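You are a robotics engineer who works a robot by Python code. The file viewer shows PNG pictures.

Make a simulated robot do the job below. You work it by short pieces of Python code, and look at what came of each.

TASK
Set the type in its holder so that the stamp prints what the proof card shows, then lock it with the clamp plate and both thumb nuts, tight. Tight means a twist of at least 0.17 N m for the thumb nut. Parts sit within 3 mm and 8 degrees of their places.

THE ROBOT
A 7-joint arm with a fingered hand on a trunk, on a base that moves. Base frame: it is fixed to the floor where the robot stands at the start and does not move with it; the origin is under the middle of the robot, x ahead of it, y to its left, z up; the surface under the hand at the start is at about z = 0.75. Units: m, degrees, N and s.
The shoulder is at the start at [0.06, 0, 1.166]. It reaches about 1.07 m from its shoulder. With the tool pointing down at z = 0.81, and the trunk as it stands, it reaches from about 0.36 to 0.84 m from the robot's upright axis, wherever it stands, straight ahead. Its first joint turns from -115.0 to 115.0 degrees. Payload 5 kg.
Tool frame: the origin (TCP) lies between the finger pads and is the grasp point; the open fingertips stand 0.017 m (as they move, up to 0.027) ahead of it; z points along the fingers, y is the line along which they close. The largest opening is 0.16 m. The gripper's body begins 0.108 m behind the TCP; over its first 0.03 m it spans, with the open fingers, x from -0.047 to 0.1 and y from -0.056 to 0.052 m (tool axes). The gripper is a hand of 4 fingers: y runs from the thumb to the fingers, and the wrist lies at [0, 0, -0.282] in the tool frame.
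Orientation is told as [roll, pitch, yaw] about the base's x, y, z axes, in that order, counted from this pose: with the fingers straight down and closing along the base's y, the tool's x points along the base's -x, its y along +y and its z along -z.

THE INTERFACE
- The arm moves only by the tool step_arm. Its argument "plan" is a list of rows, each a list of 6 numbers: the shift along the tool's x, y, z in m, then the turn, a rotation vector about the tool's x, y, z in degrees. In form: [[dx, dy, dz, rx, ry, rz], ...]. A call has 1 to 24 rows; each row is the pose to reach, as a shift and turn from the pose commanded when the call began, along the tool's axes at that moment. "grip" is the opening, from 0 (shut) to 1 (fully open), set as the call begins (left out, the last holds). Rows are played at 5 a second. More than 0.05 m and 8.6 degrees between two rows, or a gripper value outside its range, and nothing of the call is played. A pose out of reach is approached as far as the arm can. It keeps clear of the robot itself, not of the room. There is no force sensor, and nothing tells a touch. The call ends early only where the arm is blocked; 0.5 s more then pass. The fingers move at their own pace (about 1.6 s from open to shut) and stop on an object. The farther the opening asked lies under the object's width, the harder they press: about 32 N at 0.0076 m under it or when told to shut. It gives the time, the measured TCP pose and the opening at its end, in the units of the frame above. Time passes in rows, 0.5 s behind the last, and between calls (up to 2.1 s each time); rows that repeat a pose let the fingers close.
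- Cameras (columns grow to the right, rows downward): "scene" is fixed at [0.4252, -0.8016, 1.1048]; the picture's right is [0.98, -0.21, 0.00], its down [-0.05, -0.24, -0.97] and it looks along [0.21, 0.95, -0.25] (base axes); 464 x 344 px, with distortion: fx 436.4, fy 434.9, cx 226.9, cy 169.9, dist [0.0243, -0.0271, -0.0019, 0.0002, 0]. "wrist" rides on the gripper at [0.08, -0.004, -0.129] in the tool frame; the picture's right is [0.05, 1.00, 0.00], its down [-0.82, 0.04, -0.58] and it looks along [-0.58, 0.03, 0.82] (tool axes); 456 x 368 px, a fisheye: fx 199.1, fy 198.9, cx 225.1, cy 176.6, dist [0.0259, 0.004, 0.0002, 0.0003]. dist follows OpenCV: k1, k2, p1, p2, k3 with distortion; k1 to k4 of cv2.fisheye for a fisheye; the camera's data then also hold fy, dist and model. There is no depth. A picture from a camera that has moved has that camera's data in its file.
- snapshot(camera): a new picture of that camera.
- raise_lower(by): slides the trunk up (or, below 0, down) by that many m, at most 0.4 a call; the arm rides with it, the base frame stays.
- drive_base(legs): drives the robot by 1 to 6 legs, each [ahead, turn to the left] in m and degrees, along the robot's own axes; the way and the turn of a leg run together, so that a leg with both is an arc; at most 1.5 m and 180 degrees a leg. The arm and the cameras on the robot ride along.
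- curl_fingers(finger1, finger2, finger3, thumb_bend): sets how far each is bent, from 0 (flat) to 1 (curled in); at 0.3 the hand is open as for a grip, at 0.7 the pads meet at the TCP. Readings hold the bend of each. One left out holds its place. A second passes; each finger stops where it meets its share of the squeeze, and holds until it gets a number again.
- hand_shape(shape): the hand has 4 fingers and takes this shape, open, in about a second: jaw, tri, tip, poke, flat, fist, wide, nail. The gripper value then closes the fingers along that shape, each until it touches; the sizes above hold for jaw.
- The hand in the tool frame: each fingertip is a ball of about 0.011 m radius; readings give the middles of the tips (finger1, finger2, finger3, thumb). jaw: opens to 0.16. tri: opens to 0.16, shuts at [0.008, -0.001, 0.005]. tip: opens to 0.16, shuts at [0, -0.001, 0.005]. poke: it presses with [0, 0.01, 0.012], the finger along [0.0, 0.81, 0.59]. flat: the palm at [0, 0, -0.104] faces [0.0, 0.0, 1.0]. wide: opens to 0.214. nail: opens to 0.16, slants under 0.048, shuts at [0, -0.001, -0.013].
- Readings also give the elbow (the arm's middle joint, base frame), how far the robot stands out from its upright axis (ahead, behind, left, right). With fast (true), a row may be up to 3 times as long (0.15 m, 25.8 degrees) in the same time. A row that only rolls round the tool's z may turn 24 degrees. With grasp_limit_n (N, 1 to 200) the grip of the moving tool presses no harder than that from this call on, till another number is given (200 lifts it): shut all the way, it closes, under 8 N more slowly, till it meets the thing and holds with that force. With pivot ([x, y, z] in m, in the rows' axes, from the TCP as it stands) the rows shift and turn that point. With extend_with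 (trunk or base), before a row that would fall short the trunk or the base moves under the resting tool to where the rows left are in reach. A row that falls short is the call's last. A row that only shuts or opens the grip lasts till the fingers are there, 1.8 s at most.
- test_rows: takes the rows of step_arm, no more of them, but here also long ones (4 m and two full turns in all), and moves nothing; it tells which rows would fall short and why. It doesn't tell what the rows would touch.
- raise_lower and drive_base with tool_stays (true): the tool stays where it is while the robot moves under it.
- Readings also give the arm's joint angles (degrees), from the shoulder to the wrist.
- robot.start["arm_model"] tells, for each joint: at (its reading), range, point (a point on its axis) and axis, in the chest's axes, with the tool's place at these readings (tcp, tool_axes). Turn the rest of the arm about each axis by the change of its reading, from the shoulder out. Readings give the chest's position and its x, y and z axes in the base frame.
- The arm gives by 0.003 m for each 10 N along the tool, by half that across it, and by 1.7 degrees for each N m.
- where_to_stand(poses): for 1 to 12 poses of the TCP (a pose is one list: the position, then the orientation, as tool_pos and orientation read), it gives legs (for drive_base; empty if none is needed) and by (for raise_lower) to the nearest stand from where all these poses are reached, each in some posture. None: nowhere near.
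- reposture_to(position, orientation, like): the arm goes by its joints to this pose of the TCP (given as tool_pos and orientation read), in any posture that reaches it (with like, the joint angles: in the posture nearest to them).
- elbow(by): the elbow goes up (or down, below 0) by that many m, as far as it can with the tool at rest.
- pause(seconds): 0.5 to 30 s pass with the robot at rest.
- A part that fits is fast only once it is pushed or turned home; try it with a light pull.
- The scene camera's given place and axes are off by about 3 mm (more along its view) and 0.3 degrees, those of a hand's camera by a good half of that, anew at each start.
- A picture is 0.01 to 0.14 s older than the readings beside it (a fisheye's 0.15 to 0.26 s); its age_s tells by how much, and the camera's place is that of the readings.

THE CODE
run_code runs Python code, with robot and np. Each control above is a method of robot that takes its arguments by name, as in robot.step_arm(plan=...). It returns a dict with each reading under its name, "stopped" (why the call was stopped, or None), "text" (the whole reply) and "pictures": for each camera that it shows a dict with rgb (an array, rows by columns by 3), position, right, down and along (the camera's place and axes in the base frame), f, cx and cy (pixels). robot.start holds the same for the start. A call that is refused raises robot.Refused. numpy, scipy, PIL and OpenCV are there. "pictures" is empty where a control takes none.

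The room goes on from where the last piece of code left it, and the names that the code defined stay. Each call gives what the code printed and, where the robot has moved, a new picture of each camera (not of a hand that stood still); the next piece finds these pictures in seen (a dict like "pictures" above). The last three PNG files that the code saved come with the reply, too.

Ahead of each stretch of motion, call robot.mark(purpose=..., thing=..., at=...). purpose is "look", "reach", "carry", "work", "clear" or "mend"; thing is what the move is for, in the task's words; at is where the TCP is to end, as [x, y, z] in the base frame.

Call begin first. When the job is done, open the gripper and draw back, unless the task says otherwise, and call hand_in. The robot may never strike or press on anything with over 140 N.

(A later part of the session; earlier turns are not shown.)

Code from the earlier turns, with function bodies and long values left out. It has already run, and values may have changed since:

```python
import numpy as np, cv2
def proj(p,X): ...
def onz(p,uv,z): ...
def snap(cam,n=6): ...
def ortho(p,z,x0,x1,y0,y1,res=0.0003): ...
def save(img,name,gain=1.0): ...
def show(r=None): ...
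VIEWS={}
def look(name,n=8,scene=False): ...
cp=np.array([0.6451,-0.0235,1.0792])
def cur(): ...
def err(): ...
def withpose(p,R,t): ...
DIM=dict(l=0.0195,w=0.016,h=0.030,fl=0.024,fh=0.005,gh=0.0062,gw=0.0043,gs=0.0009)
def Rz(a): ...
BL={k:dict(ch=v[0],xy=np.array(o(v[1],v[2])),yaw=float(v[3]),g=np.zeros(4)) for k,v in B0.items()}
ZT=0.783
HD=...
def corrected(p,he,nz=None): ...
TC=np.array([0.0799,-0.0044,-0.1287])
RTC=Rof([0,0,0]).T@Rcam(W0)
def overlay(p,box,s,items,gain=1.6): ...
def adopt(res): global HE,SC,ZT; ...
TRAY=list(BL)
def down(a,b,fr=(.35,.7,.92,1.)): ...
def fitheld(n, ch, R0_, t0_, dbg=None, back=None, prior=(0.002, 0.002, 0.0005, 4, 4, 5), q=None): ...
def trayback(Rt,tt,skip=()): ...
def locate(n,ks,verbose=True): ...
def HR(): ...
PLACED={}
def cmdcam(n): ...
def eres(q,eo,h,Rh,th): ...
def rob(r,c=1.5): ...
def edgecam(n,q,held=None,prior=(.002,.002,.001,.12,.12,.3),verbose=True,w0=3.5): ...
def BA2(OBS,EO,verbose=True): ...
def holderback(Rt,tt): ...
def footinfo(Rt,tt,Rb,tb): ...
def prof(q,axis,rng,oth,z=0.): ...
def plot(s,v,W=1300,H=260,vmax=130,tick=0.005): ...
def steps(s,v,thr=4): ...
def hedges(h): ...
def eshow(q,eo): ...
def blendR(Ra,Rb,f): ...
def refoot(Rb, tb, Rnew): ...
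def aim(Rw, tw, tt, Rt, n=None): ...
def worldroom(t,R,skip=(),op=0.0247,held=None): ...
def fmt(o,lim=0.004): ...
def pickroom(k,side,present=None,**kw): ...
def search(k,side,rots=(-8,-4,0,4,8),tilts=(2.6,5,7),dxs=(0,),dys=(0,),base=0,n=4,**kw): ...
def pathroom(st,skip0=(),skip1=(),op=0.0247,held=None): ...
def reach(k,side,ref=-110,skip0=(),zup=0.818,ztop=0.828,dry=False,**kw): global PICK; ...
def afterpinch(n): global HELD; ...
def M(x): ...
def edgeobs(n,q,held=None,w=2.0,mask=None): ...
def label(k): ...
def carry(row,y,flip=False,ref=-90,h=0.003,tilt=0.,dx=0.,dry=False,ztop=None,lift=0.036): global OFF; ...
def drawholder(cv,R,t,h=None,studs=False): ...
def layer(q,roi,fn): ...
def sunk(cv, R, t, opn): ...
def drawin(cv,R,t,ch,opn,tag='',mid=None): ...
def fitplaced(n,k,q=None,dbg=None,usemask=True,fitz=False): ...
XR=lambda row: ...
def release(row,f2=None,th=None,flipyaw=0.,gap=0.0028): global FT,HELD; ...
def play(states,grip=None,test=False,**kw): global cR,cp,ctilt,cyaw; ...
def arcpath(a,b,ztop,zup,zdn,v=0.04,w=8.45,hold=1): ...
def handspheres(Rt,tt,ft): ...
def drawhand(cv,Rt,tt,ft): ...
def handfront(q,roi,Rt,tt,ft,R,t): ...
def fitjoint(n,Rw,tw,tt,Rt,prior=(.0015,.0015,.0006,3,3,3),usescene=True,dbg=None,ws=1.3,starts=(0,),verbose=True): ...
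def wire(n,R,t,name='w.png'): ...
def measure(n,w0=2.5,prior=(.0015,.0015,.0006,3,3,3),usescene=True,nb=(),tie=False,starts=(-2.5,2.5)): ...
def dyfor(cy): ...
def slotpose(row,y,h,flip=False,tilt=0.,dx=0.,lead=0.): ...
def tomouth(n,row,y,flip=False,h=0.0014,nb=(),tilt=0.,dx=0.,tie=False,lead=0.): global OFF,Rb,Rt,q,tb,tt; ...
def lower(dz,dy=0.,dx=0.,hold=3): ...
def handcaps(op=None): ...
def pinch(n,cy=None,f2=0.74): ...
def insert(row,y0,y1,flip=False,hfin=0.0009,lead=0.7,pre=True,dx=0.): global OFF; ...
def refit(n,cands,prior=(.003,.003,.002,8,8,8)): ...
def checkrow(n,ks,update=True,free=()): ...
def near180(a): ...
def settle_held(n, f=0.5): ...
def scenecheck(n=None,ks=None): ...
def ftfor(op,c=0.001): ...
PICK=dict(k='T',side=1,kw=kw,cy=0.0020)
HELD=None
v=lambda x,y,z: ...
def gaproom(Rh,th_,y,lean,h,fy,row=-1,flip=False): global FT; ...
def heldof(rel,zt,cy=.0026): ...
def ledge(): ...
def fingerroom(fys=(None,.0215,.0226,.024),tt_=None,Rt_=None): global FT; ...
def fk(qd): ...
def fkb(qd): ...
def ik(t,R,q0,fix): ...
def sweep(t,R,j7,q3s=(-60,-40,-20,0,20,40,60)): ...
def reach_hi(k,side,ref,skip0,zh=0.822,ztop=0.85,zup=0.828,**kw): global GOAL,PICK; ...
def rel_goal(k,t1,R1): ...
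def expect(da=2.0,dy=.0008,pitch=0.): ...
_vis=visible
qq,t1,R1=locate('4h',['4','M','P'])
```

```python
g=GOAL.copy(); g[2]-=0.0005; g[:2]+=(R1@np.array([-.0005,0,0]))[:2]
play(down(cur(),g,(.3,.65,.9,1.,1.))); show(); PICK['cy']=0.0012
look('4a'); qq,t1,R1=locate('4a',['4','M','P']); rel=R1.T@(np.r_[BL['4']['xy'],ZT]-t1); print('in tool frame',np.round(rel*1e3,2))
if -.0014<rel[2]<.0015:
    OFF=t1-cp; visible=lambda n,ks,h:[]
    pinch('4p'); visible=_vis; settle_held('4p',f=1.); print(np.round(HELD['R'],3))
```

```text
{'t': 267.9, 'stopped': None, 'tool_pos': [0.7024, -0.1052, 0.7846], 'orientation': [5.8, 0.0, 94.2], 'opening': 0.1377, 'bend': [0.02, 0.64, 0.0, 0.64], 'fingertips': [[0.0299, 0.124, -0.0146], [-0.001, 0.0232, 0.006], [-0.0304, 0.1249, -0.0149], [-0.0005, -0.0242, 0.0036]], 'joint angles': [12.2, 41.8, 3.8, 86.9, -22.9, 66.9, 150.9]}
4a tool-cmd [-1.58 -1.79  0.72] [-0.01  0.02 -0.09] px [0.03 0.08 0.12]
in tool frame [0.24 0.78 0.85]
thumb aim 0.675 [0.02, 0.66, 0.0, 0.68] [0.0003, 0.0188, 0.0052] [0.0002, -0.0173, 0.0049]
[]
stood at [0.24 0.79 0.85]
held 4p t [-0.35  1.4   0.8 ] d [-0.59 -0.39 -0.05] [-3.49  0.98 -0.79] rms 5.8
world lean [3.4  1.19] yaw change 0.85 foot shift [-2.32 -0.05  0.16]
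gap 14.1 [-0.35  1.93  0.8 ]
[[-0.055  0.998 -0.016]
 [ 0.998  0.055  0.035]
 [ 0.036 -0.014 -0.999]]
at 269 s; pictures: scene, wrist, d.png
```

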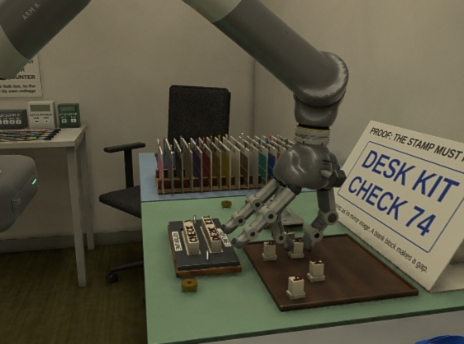

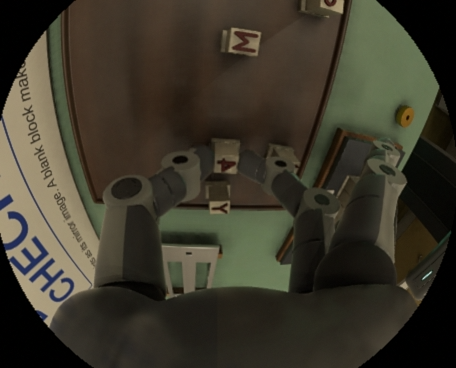

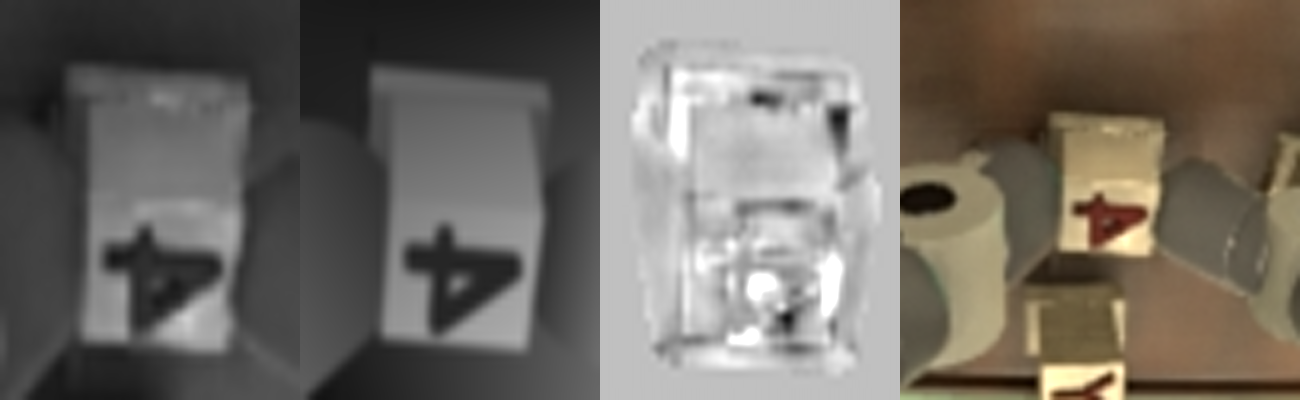

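```python
look('4p2'); t0,R0_=VIEWS['4p2']['cmd']; dbg=[]
R_,t_=fitheld('4p2','4',HELD['R'],HELD['t'],dbg,trayback(R0_,t0+OFF,['4']),prior=(.002,.003,.0003,4,3,5)); HELD['R'],HELD['t']=R_,t_; print(np.round(R_,3))
if R_[1,2]<0.07: expect(1.5,.0005,0.)
carry(-1,.0578,ref=-90,h=0.0046,tilt=6.5,ztop=0.846,lift=0.042)
look('4c',scene=True); q,tt,Rt,Rb,tb=measure('4c',nb=['7','_1'],prior=(.0015,.0015,.0005,3,3,4)); ledge(); fingerroom((None,))
```

```text
held 4p2 t [-0.33  1.4   0.77] d [ 0.02 -0.53 -0.03] [-0.4   0.   -0.11] rms 5.9
[[-0.053  0.998 -0.016]
 [ 0.998  0.053  0.028]
 [ 0.029 -0.015 -0.999]]
[[-0.053  0.998 -0.016]
 [ 0.997  0.054  0.054]
 [ 0.055 -0.013 -0.998]]
4 psi -88 [-0.9 -9.7] 35 rows; room {'foot-h7': (3.1, 29), 'h7': (4.4, 31)}
{'t': 276.6, 'stopped': None, 'tool_pos': [0.5121, 0.0295, 0.8043], 'orientation': [9.6, -1.2, -88.2], 'opening': 0.1306, 'bend': [0.02, 0.66, 0.0, 0.68], 'fingertips': [[0.0299, 0.124, -0.0146], [0.0007, 0.0196, 0.0046], [-0.0304, 0.1249, -0.0149], [-0.0008, -0.0176, 0.0047]], 'joint angles': [35.0, 12.3, 43.0, 138.0, -32.2, 29.4, 19.0]}
edges 4c 13 [-0.21 -0.26  0.05] [-0.01  0.   -0.03] mad px 0.12
placed 7 4c [-19.35  39.49] 0.1 rms 4.5 n 263
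placed _1 4c [-19.9   23.15] 0.1 rms 6.9 n 638
tool-cmd [-1.55 -1.59 -0.94] [-0.01  0.   -0.03]
starts [(38850, [-0.2, 2.2, -0.3]), (38890, [-0.1, 2.0, -0.0])]
joint 4c in hand [ 0.58  2.87 -0.88] d(world) [0.65 0.97 1.77] [-0.23  2.2  -0.27] rms 3.9
foot in holder frame [-20.6   58.34   6.32] yaw -0.27 lean x -4.30 y 0.30
foot corners [[-32.6, 50.4, 5.5], [-32.5, 66.4, 5.4], [-8.7, 50.3, 7.3], [-8.6, 66.3, 7.2]]
[(None, {})]
at 277 s; pictures: scene, wrist, d.png, w.png
```

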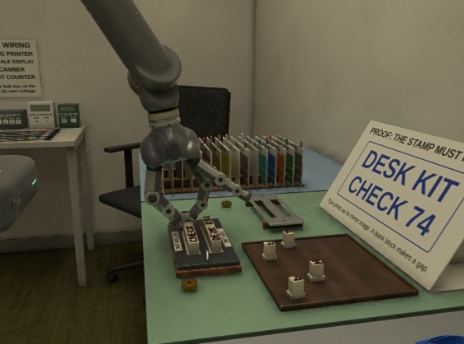

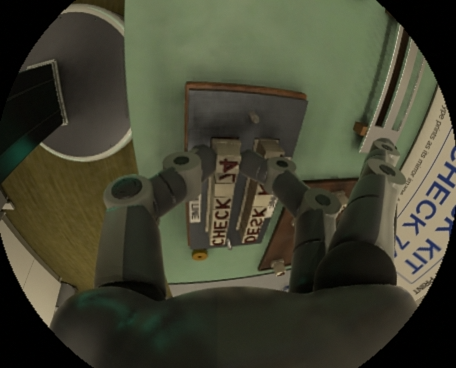

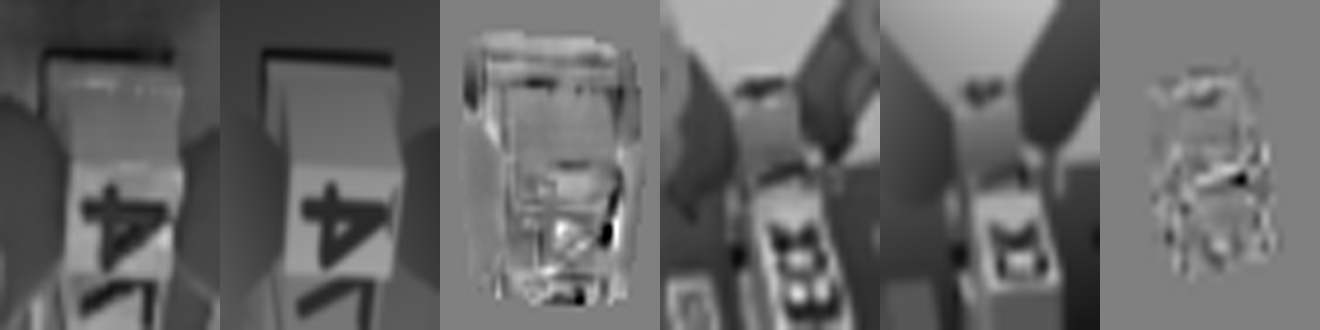

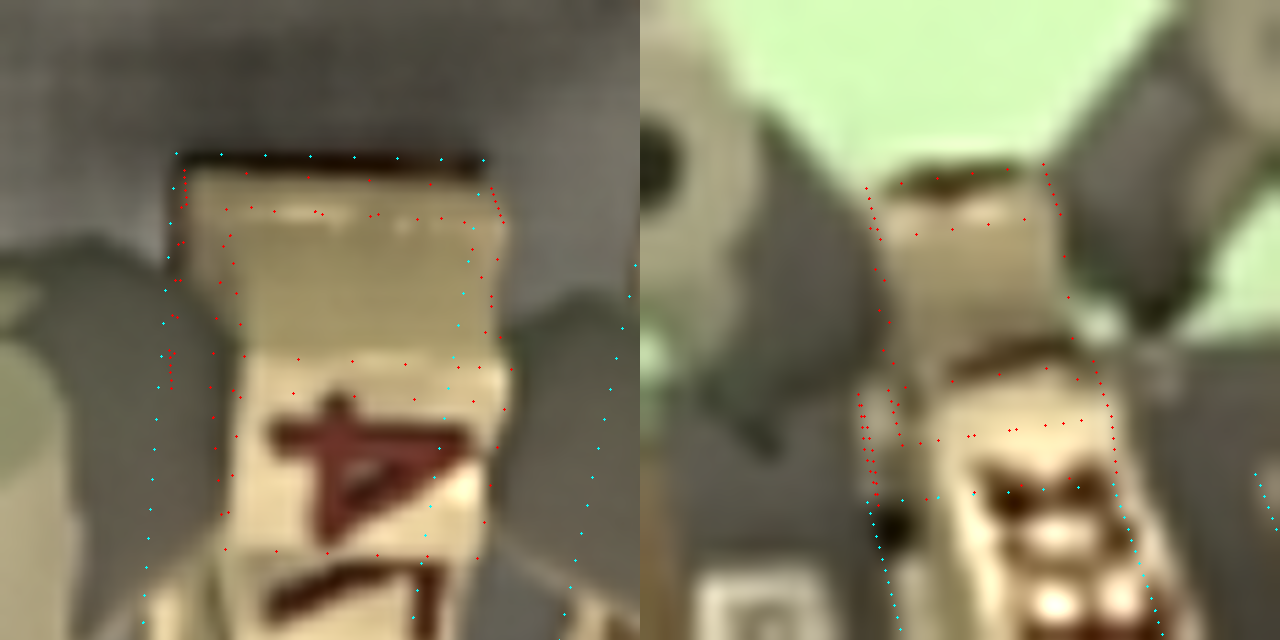

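```python
PLACED['7'].update(x=-.0196,y=.0392); PLACED['_1'].update(y=.0231)
tomouth('4m',-1,.0564,h=0.0026,tilt=6.8,dx=.0,nb=['7','_1'],lead=0.); ledge()
fingerroom((None,.0228),tt+HR()@[0,0,-.0057],Rt)
```

```text
move [-0.51 -2.09 -3.96] [ 0.26  0.29 -2.5 ]
edges 4m 13 [ 0.32 -0.54  0.11] [-0.02 -0.    0.02] mad px 0.07
placed 7 4m [-19.43  39.24] 0.8 rms 7.2 n 275
placed _1 4m [-20.02  23.  ] 0.1 rms 6.3 n 674
tool-cmd [-1.19 -2.15 -0.84] [-0.02 -0.    0.02]
starts [(30910, [-0.5, -0.3, 0.4]), (30924, [-0.6, -0.4, 0.5])]
joint 4m in hand [ 0.97  2.88 -1.5 ] d(world) [-0.15  0.4   0.6 ] [-0.53 -0.31  0.43] rms 3.3
foot in holder frame [-19.54  56.01   3.33] yaw 0.54 lean x -7.10 y 0.47
foot corners [[-31.4, 47.9, 1.9], [-31.5, 63.9, 1.8], [-7.6, 48.1, 4.9], [-7.7, 64.1, 4.7]]
[(None, {'7': 0.6, 'top': -0.4}), (0.0228, {'T': 1.0, '7': 2.7, 'top': -1.3})]
at 278 s; pictures: scene, wrist, d.png, w.png
```

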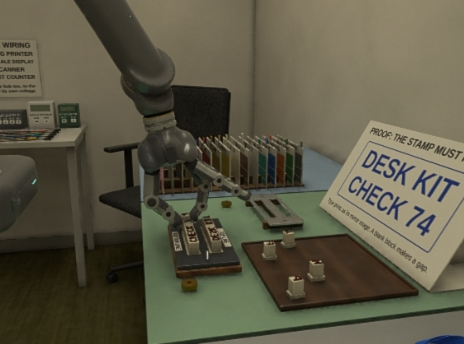

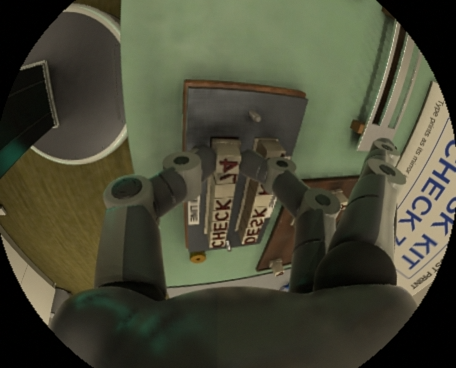

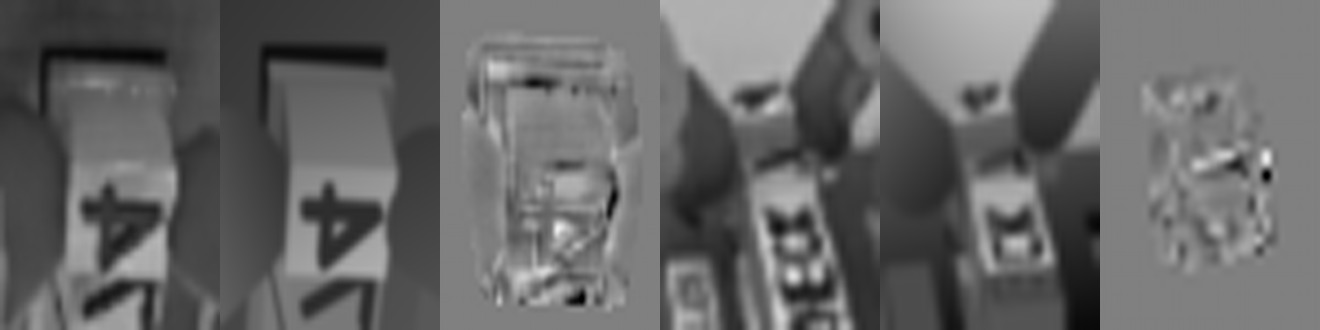

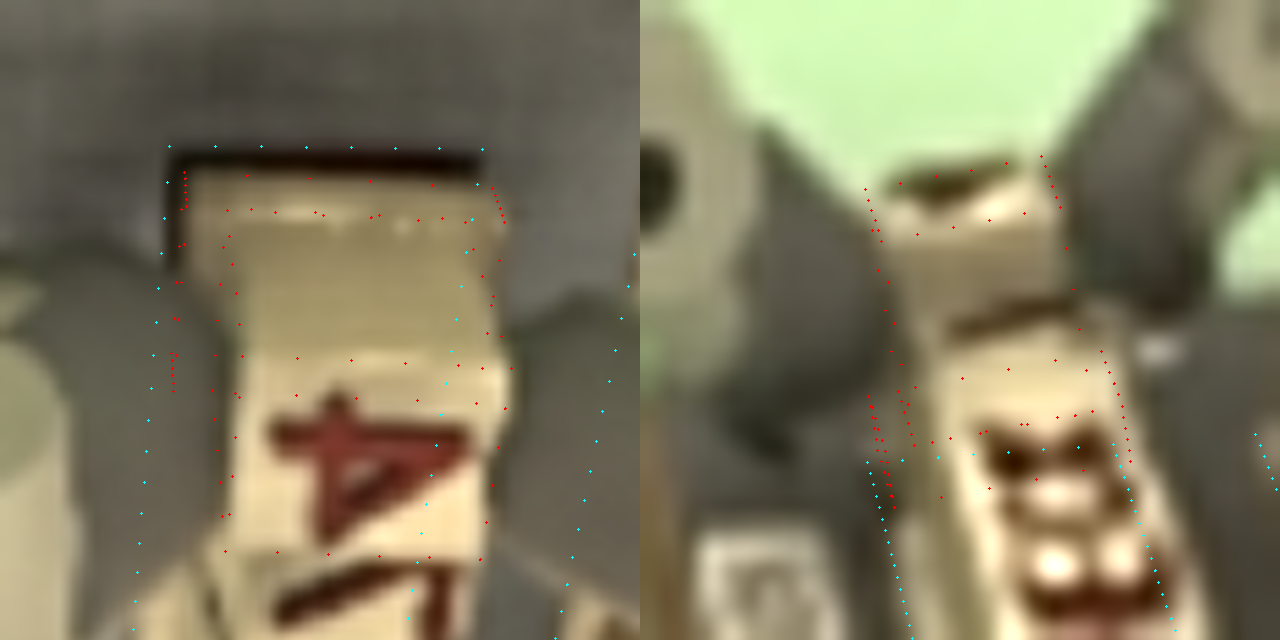

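```python
a=cur(); v=lambda x,y,z:a+np.r_[HR()@[x,y,z],0,0,0]
dx,dy,dz=-.00035,.0004,-.0059
play(np.array([v(dx,dy,0),v(dx,dy,dz*.4),v(dx,dy,dz*.8)]+[v(dx,dy,dz)]*4)); show()
look('4i',scene=True); q,tt,Rt,Rb,tb=measure('4i',nb=['7','_1'],prior=(.0015,.0015,.0003,3,3,3)); ledge(); fingerroom((None,.0228))
```

```text
{'t': 279.2, 'stopped': None, 'tool_pos': [0.5127, 0.0281, 0.7958], 'orientation': [11.9, -1.0, -87.7], 'opening': 0.1304, 'bend': [0.02, 0.66, 0.0, 0.68], 'fingertips': [[0.0299, 0.124, -0.0146], [0.0007, 0.0196, 0.0046], [-0.0304, 0.1249, -0.0149], [-0.0008, -0.0176, 0.0047]], 'joint angles': [33.1, 12.4, 40.5, 140.3, -34.9, 23.7, 23.8]}
edges 4i 15 [ 0.7   0.35 -0.06] [ 0.01 -0.01  0.05] mad px 0.14
placed 7 4i [-19.16  39.39] -0.5 rms 6.5 n 464
placed _1 4i [-19.99  23.01] 0.0 rms 7.4 n 873
tool-cmd [-0.76 -1.19 -1.04] [ 0.01 -0.01  0.05]
starts [(27690, [-0.4, 0.5, -0.8]), (27859, [1.0, 0.5, -0.5])]
joint 4i in hand [ 0.95  2.98 -1.47] d(world) [ 0.11 -0.01 -0.01] [-0.44  0.54 -0.77] rms 2.9
foot in holder frame [-19.63  57.12  -2.8 ] yaw -0.14 lean x -6.57 y 0.99
foot corners [[-31.6, 49.1, -4.0], [-31.5, 65.1, -4.3], [-7.7, 49.1, -1.3], [-7.7, 65.1, -1.6]]
[(None, {'7': 1.8, 'top': -0.8}), (0.0228, {'T': 0.8, 'top': -1.7})]
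at 279 s; pictures: scene, wrist, d.png, w.png
```

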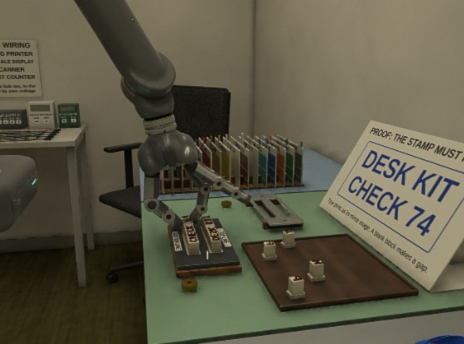

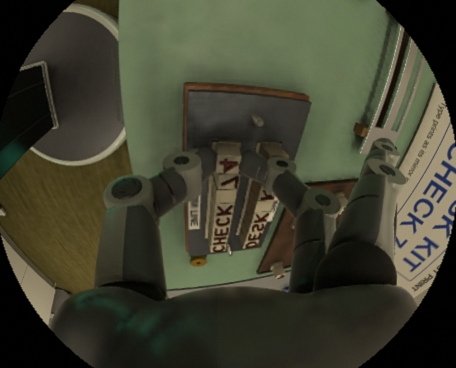

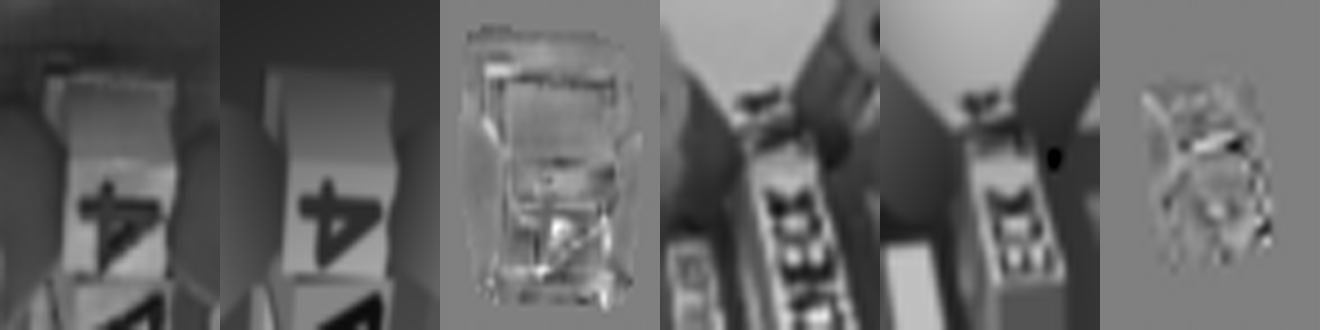

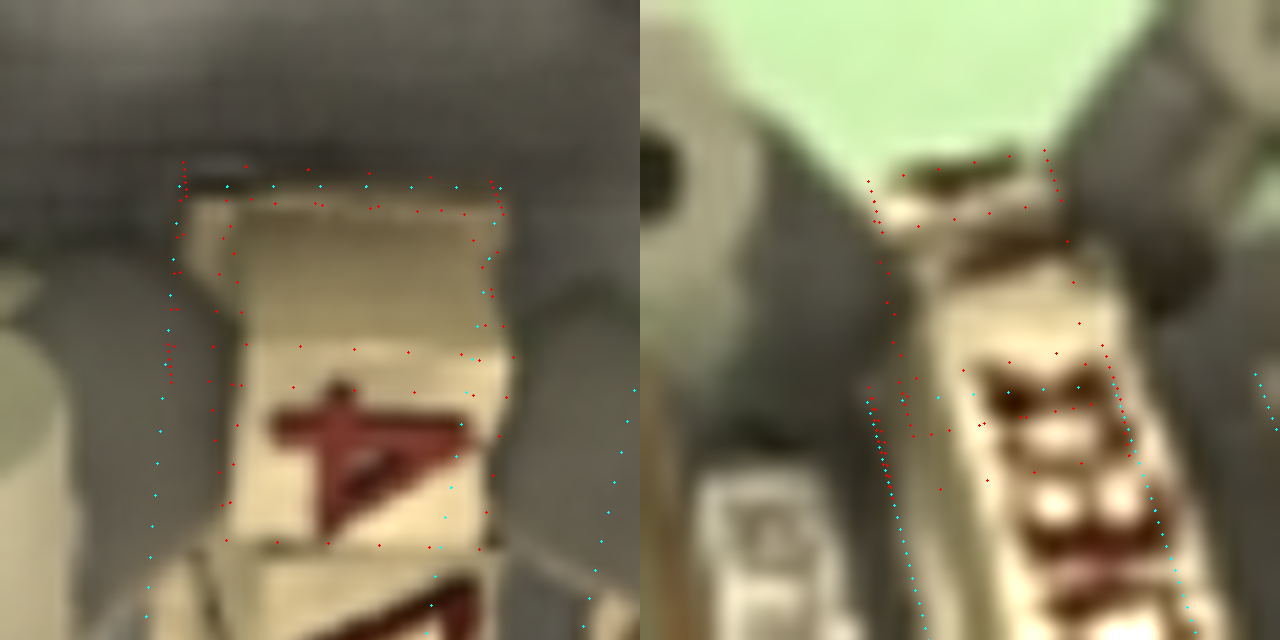

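```python
PLACED['4']=dict(x=-.0198,y=.0568,yaw=0.)
release(-1,f2=0.645,th=0.648)
look('4r',scene=True); checkrow('4r',['4','7','T'],update=False,free=('4',)); scenecheck()
print(list(VIEWS.keys()))
```

```text
curl 0.645 0.648 [0.02, 0.64, 0.0, 0.63] [-0.0007, 0.0239, 0.0055] [0.0004, -0.0258, 0.004]
edges 4r 20 [ 1.35 -0.15  0.06] [-0.01 -0.02  0.06] mad px 0.11
placed 4 4r [-20.85  56.7 ] 0.2 rms 8.9 n 1373
placed 7 4r [-19.48  39.26] -0.6 rms 10.9 n 1137
placed T 4r [20.36 55.74] 0.1 rms 5.5 n 375
[('Y', [-0.8, -0.2], 15.0), ('F', [-0.1, -0.1], 11.6), ('P', [-0.0, -0.1], 6.4), ('M', [-0.3, -0.5], 7.0)]
['W0', 'W1', 'W1s', 'W2', 'W2s', 'D0', 'D0s', 'D0b', 'D0bs', 'D0c', 'D0cs', 'D0d', 'D0ds', 'D0e', 'D0es', 'S0', 'S0s', 'S1', 'S2', 'S2s', 'S3', 'S3s', 'SC', 'S4', 'S4s', 'S4b', 'S5', 'S5s', 'S6', 'S6s', 'S7', 'S8', 'E1p', 'E1ps', 'E2h', 'E2hs', 'E2m', 'E2ms', 'E2i', 'E2is', 'E2r', 'E2rs', 'E2u', 'E2us', 'Dp', 'Dh', 'Dhs', 'Dm', 'Dms', 'Dm2', 'Dm2s', 'Di', 'Dis', 'Dr', 'Drs', 'K3p', 'K3h', 'K3hs', 'K3m', 'K3ms', 'K3i', 'K3is', '_2p', '_2q', '_2h', '_2hs', '_2i', '_2is', 'K1p', 'K1h', 'K1hs', 'K1i', 'K1is', 'K1r', 'K1rs', 'Ip', 'Ih', 'Ihs', 'Ii', 'Iis', 'Ir', 'Irs', 'Tp', 'Tq', 'Tqs', 'T2', 'T2s', 'Tn', 'T3', 'T3s', 'Tp2', 'Th', 'Ths', 'Tm', 'Tms', 'Ti', 'Tis', 'Tr', 'Trs', 'Ha', 'Hp', 'Hc', 'Hcs', 'Hm', 'Hms', 'Hi', 'His', 'Hr', 'Hrs', 'C1p', 'C1c', 'C1cs', 'C1i', 'C1is', 'C1r', 'C1rs', 'E1c', 'E1cs', 'E1m', 'E1ms', 'E1i', 'E1is', 'E1r', 'E1rs', 'C2h', 'C2a', 'C2p', 'C2c', 'C2cs', 'C2m', 'C2ms', 'C2i', 'C2is', 'C2r', 'C2rs', 'K2h', 'K2a', 'K2p', 'K2c', 'K2cs', 'K2m', 'K2ms', 'K2i', 'K2is', 'K2r', 'K2rs', 'Bh', 'Ba', 'Bp', 'Bc', 'Bcs', 'Bm', 'Bms', 'Bi', 'Bis', 'Br', 'Brs', '7h', '7a', '7p', '7c', '7cs', '7m', '7ms', '7i', '7is', '7r', '7rs', '4h', '4hs', '4a', '4p', '4p2',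 '4c', '4cs', '4m', '4ms', '4i', '4is', '4r', '4rs']
at 280 s; pictures: scene, wrist, d.png, w.png
```

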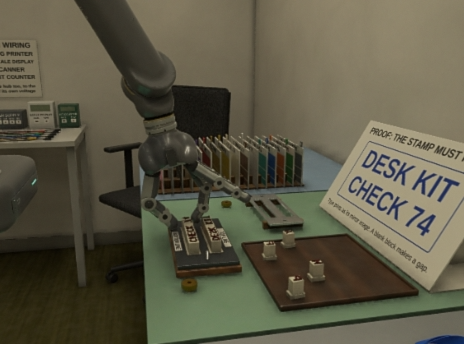

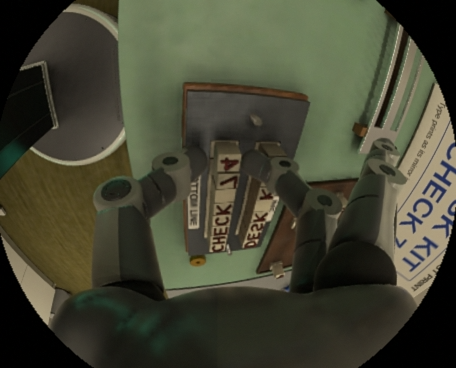

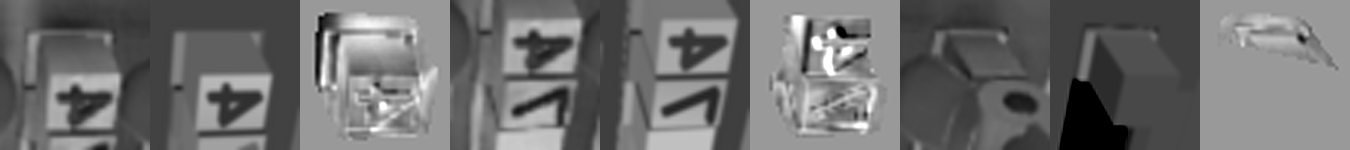

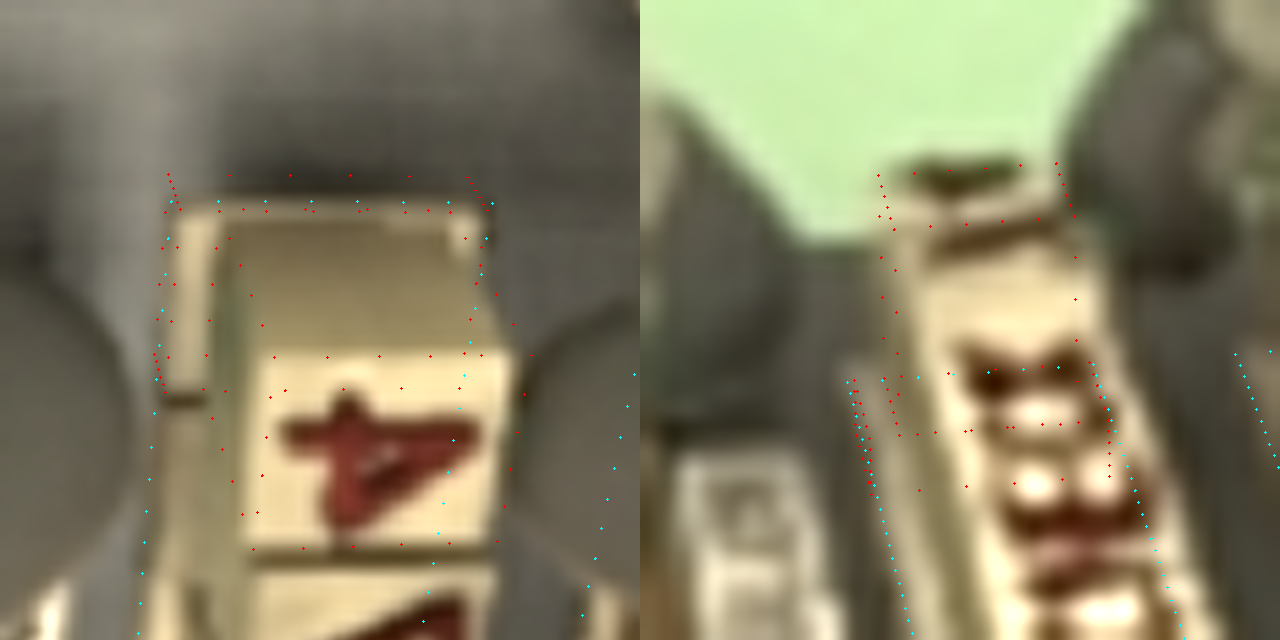

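```python
def camof(n):
    if 'q' in VIEWS[n]: return VIEWS[n]['q']
    if 'tool' in VIEWS[n]:
        t,R=VIEWS[n]['tool']; return corrected(withpose(VIEWS[n],R@RTC,t+R@TC),HE)
    return cmdcam(n)
SCN=corrected(snap('scene',8),SC)
ims=[]
for n in ['E1p','4h','W1','W2','7c','Tm']:
    p=camof(n); im=ortho(p,0.766,0.67,0.79,0.0,0.25,res=.0004); im=np.clip(im*1.6,0,255).astype(np.uint8); cv2.putText(im,n,(5,15),0,.5,(255,255,0),1); ims.append(im)
save(np.vstack([np.hstack(ims[i:i+2]) for i in(0,2,4)]),'d.png')
s=SCN['rgb'][185:240,235:315].astype(np.float32); save(np.clip(cv2.resize(s,None,fx=14,fy=14,interpolation=cv2.INTER_CUBIC)*1.7,0,255),'w.png')
p=VIEWS['E1p']; s=p['rgb'][0:135,285:445].astype(np.float32); save(np.clip(cv2.resize(s,None,fx=7,fy=7,interpolation=cv2.INTER_CUBIC)*1.5,0,255),'x.png')
```

```text
at 280 s; pictures: d.png, w.png, x.png
```

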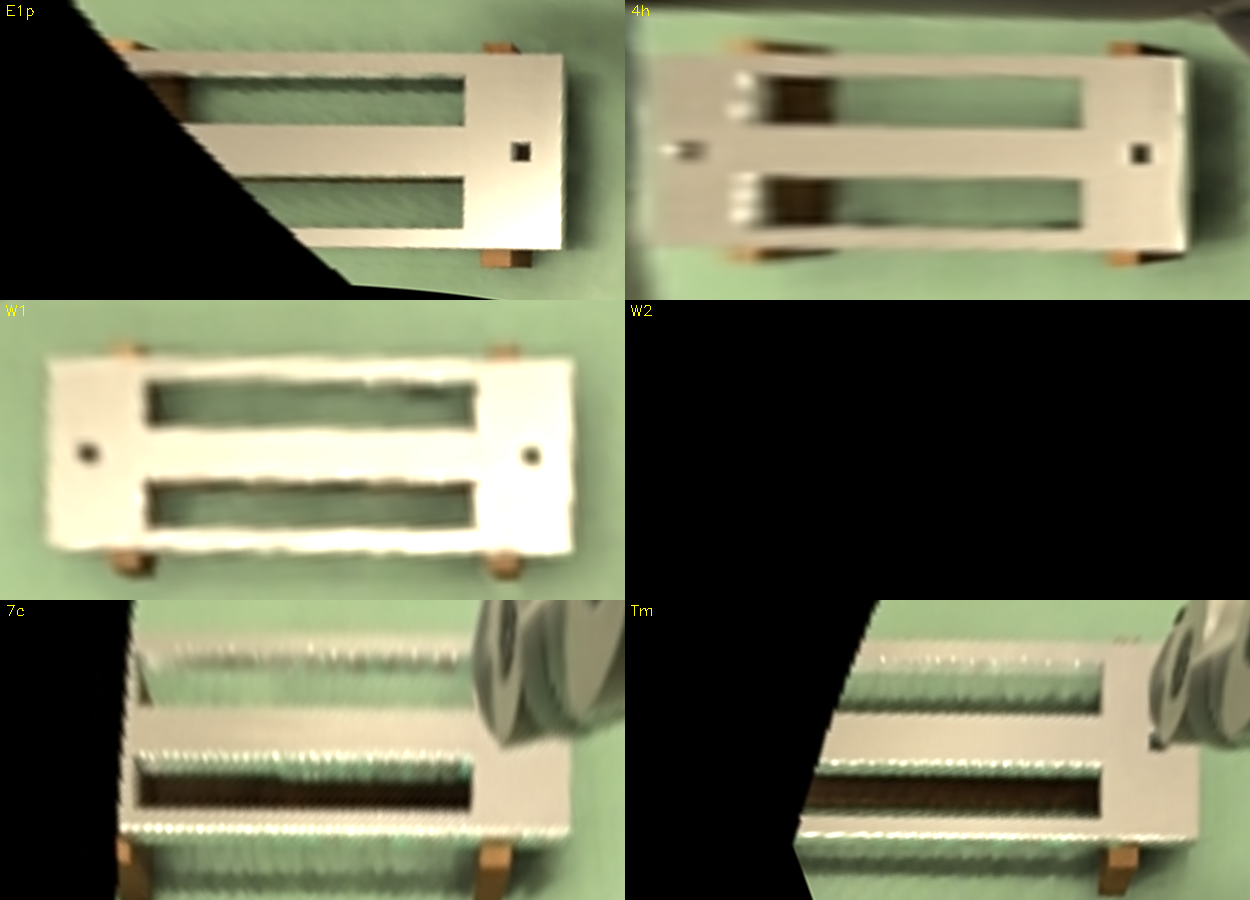

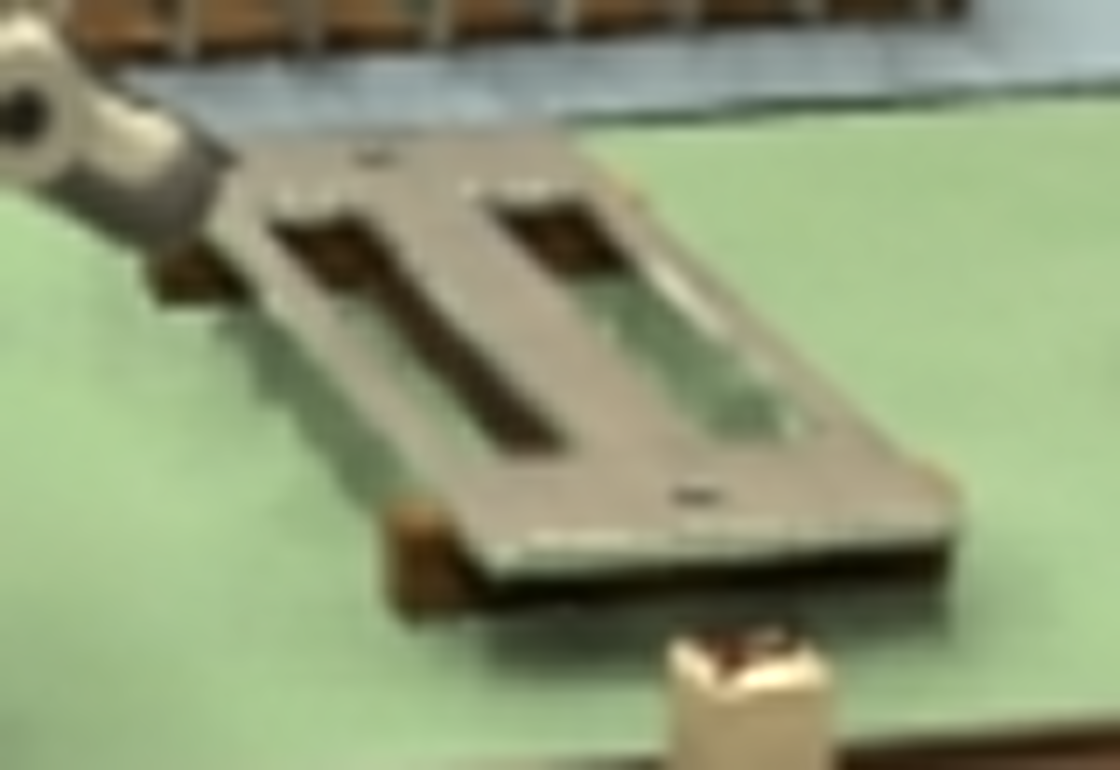

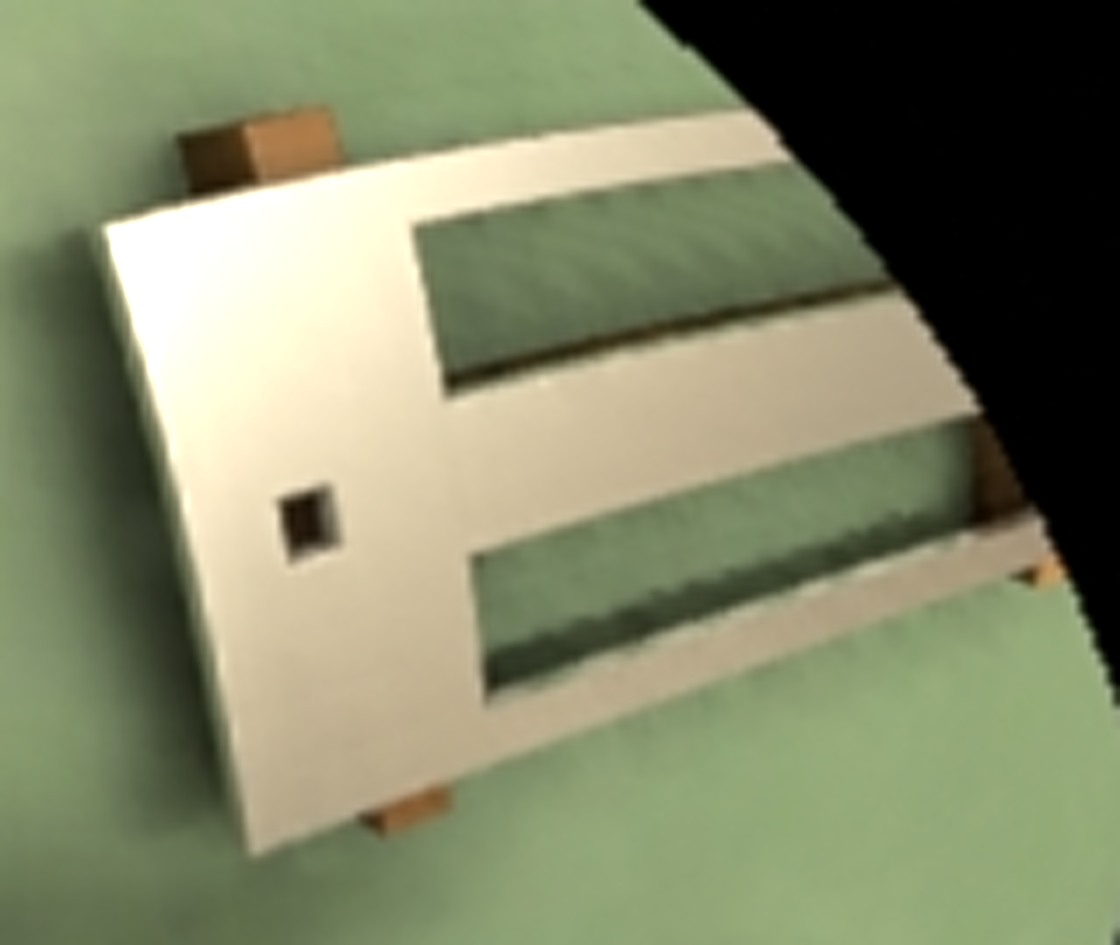

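```python
print(HD,DIM,HE,SC)
for n in ['W0','W1','W2','E1p','4h','4a','7c','Tm','Hc','Bh']: print(n,np.round(camof(n)['position'],3) if 'cmd' in VIEWS[n] else VIEWS[n]['position'],list(VIEWS[n].keys()))
```

```text
{'L': 0.2125, 'W': 0.106, 'sl': np.float64(0.13051950518978878), 'sw': np.float64(0.025122963795681377), 'pitch': np.float64(0.03984325323293846), 'd': 0.0056, 'bL': 0.2185, 'bW': 0.112, 'bh': 0.012, 'll': np.float64(0.09036580603365955), 'lw': np.float64(0.01315717908529174), 'lx': np.float64(0.0456652982389572), 'sy': 0.089, 'sh': 0.018, 'sr': 0.0028, 'lz': np.float64(0.0006496810852087495), 'bev': np.float64(2.1788892138484217e-05)} {'l': 0.018, 'w': 0.01565, 'h': 0.028, 'fl': 0.024, 'fh': 0.006, 'gh': np.float64(0.005976216748007525), 'gw': np.float64(0.004666621938741449), 'gs': np.float64(0.0010583234087705076), 'gz': np.float64(0.0018655375487042969), 'fw': 0.016} [ 0.00089786 -0.00035925  0.00069096 -0.30427723  0.07564536  0.13286842] [-0.00396158  0.00046312  0.00403127  0.20216525 -0.05278485 -0.00984554]
W0 [ 0.505  -0.0286  1.2078] ['position', 'right', 'down', 'along', 'f', 'cx', 'cy', 'fy', 'dist', 'model', 'age_s', 'rgb', 'std', 'read']
W1 [ 0.564 -0.029  1.206] ['position', 'right', 'down', 'along', 'f', 'cx', 'cy', 'fy', 'dist', 'model', 'age_s', 'rgb', 'std', 'read', 'cmd']
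W2 [ 0.71  -0.097  0.982] ['position', 'right', 'down', 'along', 'f', 'cx', 'cy', 'fy', 'dist', 'model', 'age_s', 'rgb', 'std', 'read', 'cmd']
E1p [ 0.68  -0.045  0.912] ['position', 'right', 'down', 'along', 'f', 'cx', 'cy', 'fy', 'dist', 'model', 'age_s', 'rgb', 'std', 'read', 'cmd', 'tool']
4h [ 0.723 -0.185  0.945] ['position', 'right', 'down', 'along', 'f', 'cx', 'cy', 'fy', 'dist', 'model', 'age_s', 'rgb', 'std', 'read', 'cmd', 'tool']
4a [ 0.723 -0.184  0.913] ['position', 'right', 'down', 'along', 'f', 'cx', 'cy', 'fy', 'dist', 'model', 'age_s', 'rgb', 'std', 'read', 'cmd', 'tool']
7c [0.465 0.094 0.924] ['position', 'right', 'down', 'along', 'f', 'cx', 'cy', 'fy', 'dist', 'model', 'age_s', 'rgb', 'std', 'read', 'cmd', 'eo', 'q']
Tm [0.541 0.108 0.929] ['position', 'right', 'down', 'along', 'f', 'cx', 'cy', 'fy', 'dist', 'model', 'age_s', 'rgb', 'std', 'read', 'cmd', 'eo', 'q']
Hc [ 0.437 -0.078  0.932] ['position', 'right', 'down', 'along', 'f', 'cx', 'cy', 'fy', 'dist', 'model', 'age_s', 'rgb', 'std', 'read', 'cmd', 'eo', 'q']
Bh [ 0.752 -0.223  0.949] ['position', 'right', 'down', 'along', 'f', 'cx', 'cy', 'fy', 'dist', 'model', 'age_s', 'rgb', 'std', 'read', 'cmd', 'tool']
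at 280 s; pictures: none, as the robot has not moved
```

```python
from scipy.ndimage import map_coordinates
PD=dict(L=.208,W=.076,wl=.1305,ww=.0205,pitch=HD['pitch'],hy=.088,hs=.0075,th=.004)
def pedges(d):
    E=[]
    def box(x0,x1,y0,y1,s,tag):
        for a,b,nn in(((x0,y0),(x0,y1),(-s,0)),((x1,y0),(x1,y1),(s,0)),((x0,y0),(x1,y0),(0,-s)),((x0,y1),(x1,y1),(0,s))):
            E.append((np.r_[a,0.],np.r_[b,0.],np.r_[nn,0.],tag))
    box(-d['W']/2,d['W']/2,-d['L']/2,d['L']/2,1,'out')
    for s in(1,-1):
        box(s*d['pitch']/2-d['ww']/2,s*d['pitch']/2+d['ww']/2,-d['wl']/2,d['wl']/2,-1,'win')
        box(-d['hs']/2,d['hs']/2,s*d['hy']-d['hs']/2,s*d['hy']+d['hs']/2,-1,'hole')
    return E
def findedge(p,X,T,w,mask=None,thr=5):
    uv=proj(p,X); t=proj(p,X+T*1e-3)-uv; t/=np.linalg.norm(t); nn=np.array([-t[1],t[0]])
    if not(4<uv[0]<p['rgb'].shape[1]-4 and 4<uv[1]<p['rgb'].shape[0]-4): return None
    if p['model']=='fisheye' and np.hypot(uv[0]-p['cx'],uv[1]-p['cy'])>222: return None
    if mask is not None and mask[int(uv[1]),int(uv[0])]: return None
    s=np.arange(-w-1,w+1.01,.125); P=uv+s[:,None,None]*nn+np.array([-1,-.5,0,.5,1])[None,:,None]*t
    im=p['rgb'].astype(np.float32) if 'f32' not in p else p['f32']; p['f32']=im
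    pr=np.stack([map_coordinates(im[...,c],[P[...,1],P[...,0]],order=1).mean(1) for c in range(3)],1)
    g=np.linalg.norm(pr[8:]-pr[:-8],axis=1); sc=s[4:-4]; i=np.argmax(g)
    if g[i]<thr or i<2 or i>len(g)-3: return None
    lo,hi=max(0,i-7),min(len(g),i+8); ww=np.maximum(0,g[lo:hi]-.6*g[i]); return uv+nn*(sc[lo:hi]*ww).sum()/ww.sum(),nn,g[i]
def handmask(p,ft=None):
    m=np.zeros(p['rgb'].shape[:2],np.uint8)
    if p['model']!='fisheye': return m
    for poly in([(90,178),(150,148),(212,140),(216,180),(172,215),(172,290),(290,285),(287,215),(238,180),(238,146),(292,152),(344,192),(362,140),(404,132),(412,300),(430,368),(40,368),(50,300),(90,285)],):
        cv2.fillPoly(m,[np.array(poly)],1)
    return m
def pobs(p,R,t,d,w,mask=None,near=False,step=.008):
    ob=[]
    for i,(a,b,nn,tag) in enumerate(pedges(d)):
        Lg=np.linalg.norm(b-a); n=max(1,int(Lg/step))
        for f in(np.arange(n)+.5)/n:
            X=R@(a+(b-a)*f)+t; v=p['position']-X; v/=np.linalg.norm(v); face=(R@nn)@v
            if face>0.06 and not(near or tag=='hole'): continue
            o=findedge(p,X,R@(b-a)/Lg,w,mask)
            if o is not None: ob.append((i,f,o[0],o[1],o[2]))
    return ob
def pres(p,ob,R,t,d):
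    E=pedges(d)
    if not ob: return np.zeros(0)
    X=np.array([E[i][0]+(E[i][1]-E[i][0])*f for i,f,*_ in ob])@R.T+t
    return ((proj(p,X)-np.array([o[2] for o in ob]))*np.array([o[3] for o in ob])).sum(1)
def ppts(R,t,d,step=.003): return np.vstack([np.linspace(a,b,max(3,int(np.linalg.norm(b-a)/step))) for a,b,_,_ in pedges(d)])@R.T+t
# first height from the near -y corners
pE,p7,p4=camof('E1p'),camof('Tm'),camof('4h')
for z in(.766,.769,.772):
    print(z,np.round(onz(pE,(285+310/7,525/7),z),4))
g=lambda n,uv:onz(camof(n),uv,0.766)
cams={n:camof(n) for n in['E1p','4h','4a','7c','4c','Tm','Bc','Hc','Hi','W1']}; cams['S']=SCN
x=np.array([.731,.1255,.769,-0.3]); keys=['L','W','wl','ww','hy','hs']
ims=[]
for n in['E1p','4h','Tm','S']:
    p=cams[n]; uv=proj(p,ppts(Rz(x[3]),x[:3],PD)); c=uv.mean(0); box=np.r_[c-[70,70],c+[70,70]].astype(int); box=box-np.r_[min(box[0],0),min(box[1],0),min(box[0],0),min(box[1],0)]; box=box-np.r_[max(box[2]-456,0),0,max(box[2]-456,0),0]
    ims.append(overlay(p,box,4,[(ppts(Rz(x[3]),x[:3],PD),(255,0,0))],1.3))
save(np.vstack([np.hstack(ims[:2]),np.hstack(ims[2:])]),'d.png')
```

```text
0.766 [0.7302 0.0422 0.766 ]
0.769 [0.7292 0.0404 0.769 ]
0.772 [0.7282 0.0386 0.772 ]
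Traceback (most recent call last):
  File "code162", line 57, in <module>
    save(np.vstack([np.hstack(ims[:2]),np.hstack(ims[2:])]),'d.png')
                    ~~~~~~~~~^^^^^^^^^
ValueError: all the input array dimensions except for the concatenation axis must match exactly, but along dimension 0, the array at index 0 has size 556 and the array at index 1 has size 560
at 280 s; pictures: none, as the robot has not moved
```

```python
def crop(p,X,half=70):
    c=np.round(proj(p,X).reshape(-1,2).mean(0)).astype(int); H,W=p['rgb'].shape[:2]
    x0=int(np.clip(c[0]-half,0,W-2*half)); y0=int(np.clip(c[1]-half,0,H-2*half)); return np.array([x0,y0,x0+2*half,y0+2*half])
def showfit(cams,ns,X,half=70,s=4,name='d.png',gain=1.3,nc=2):
    ims=[overlay(cams[n],crop(cams[n],X,half),s,[(X,(255,0,0))],gain) for n in ns]
    for im,n in zip(ims,ns): cv2.putText(im,n,(5,15),0,.5,(255,255,0),1)
    ims+=[ims[0]*0]*(-len(ims)%nc); save(np.vstack([np.hstack(ims[i:i+nc]) for i in range(0,len(ims),nc)]),name)
x=np.array([.7295,.127,.770,-0.3])
showfit(cams,['E1p','4h','Tm','S'],ppts(Rz(x[3]),x[:3],PD))
```

```text
at 280 s; pictures: d.png
```

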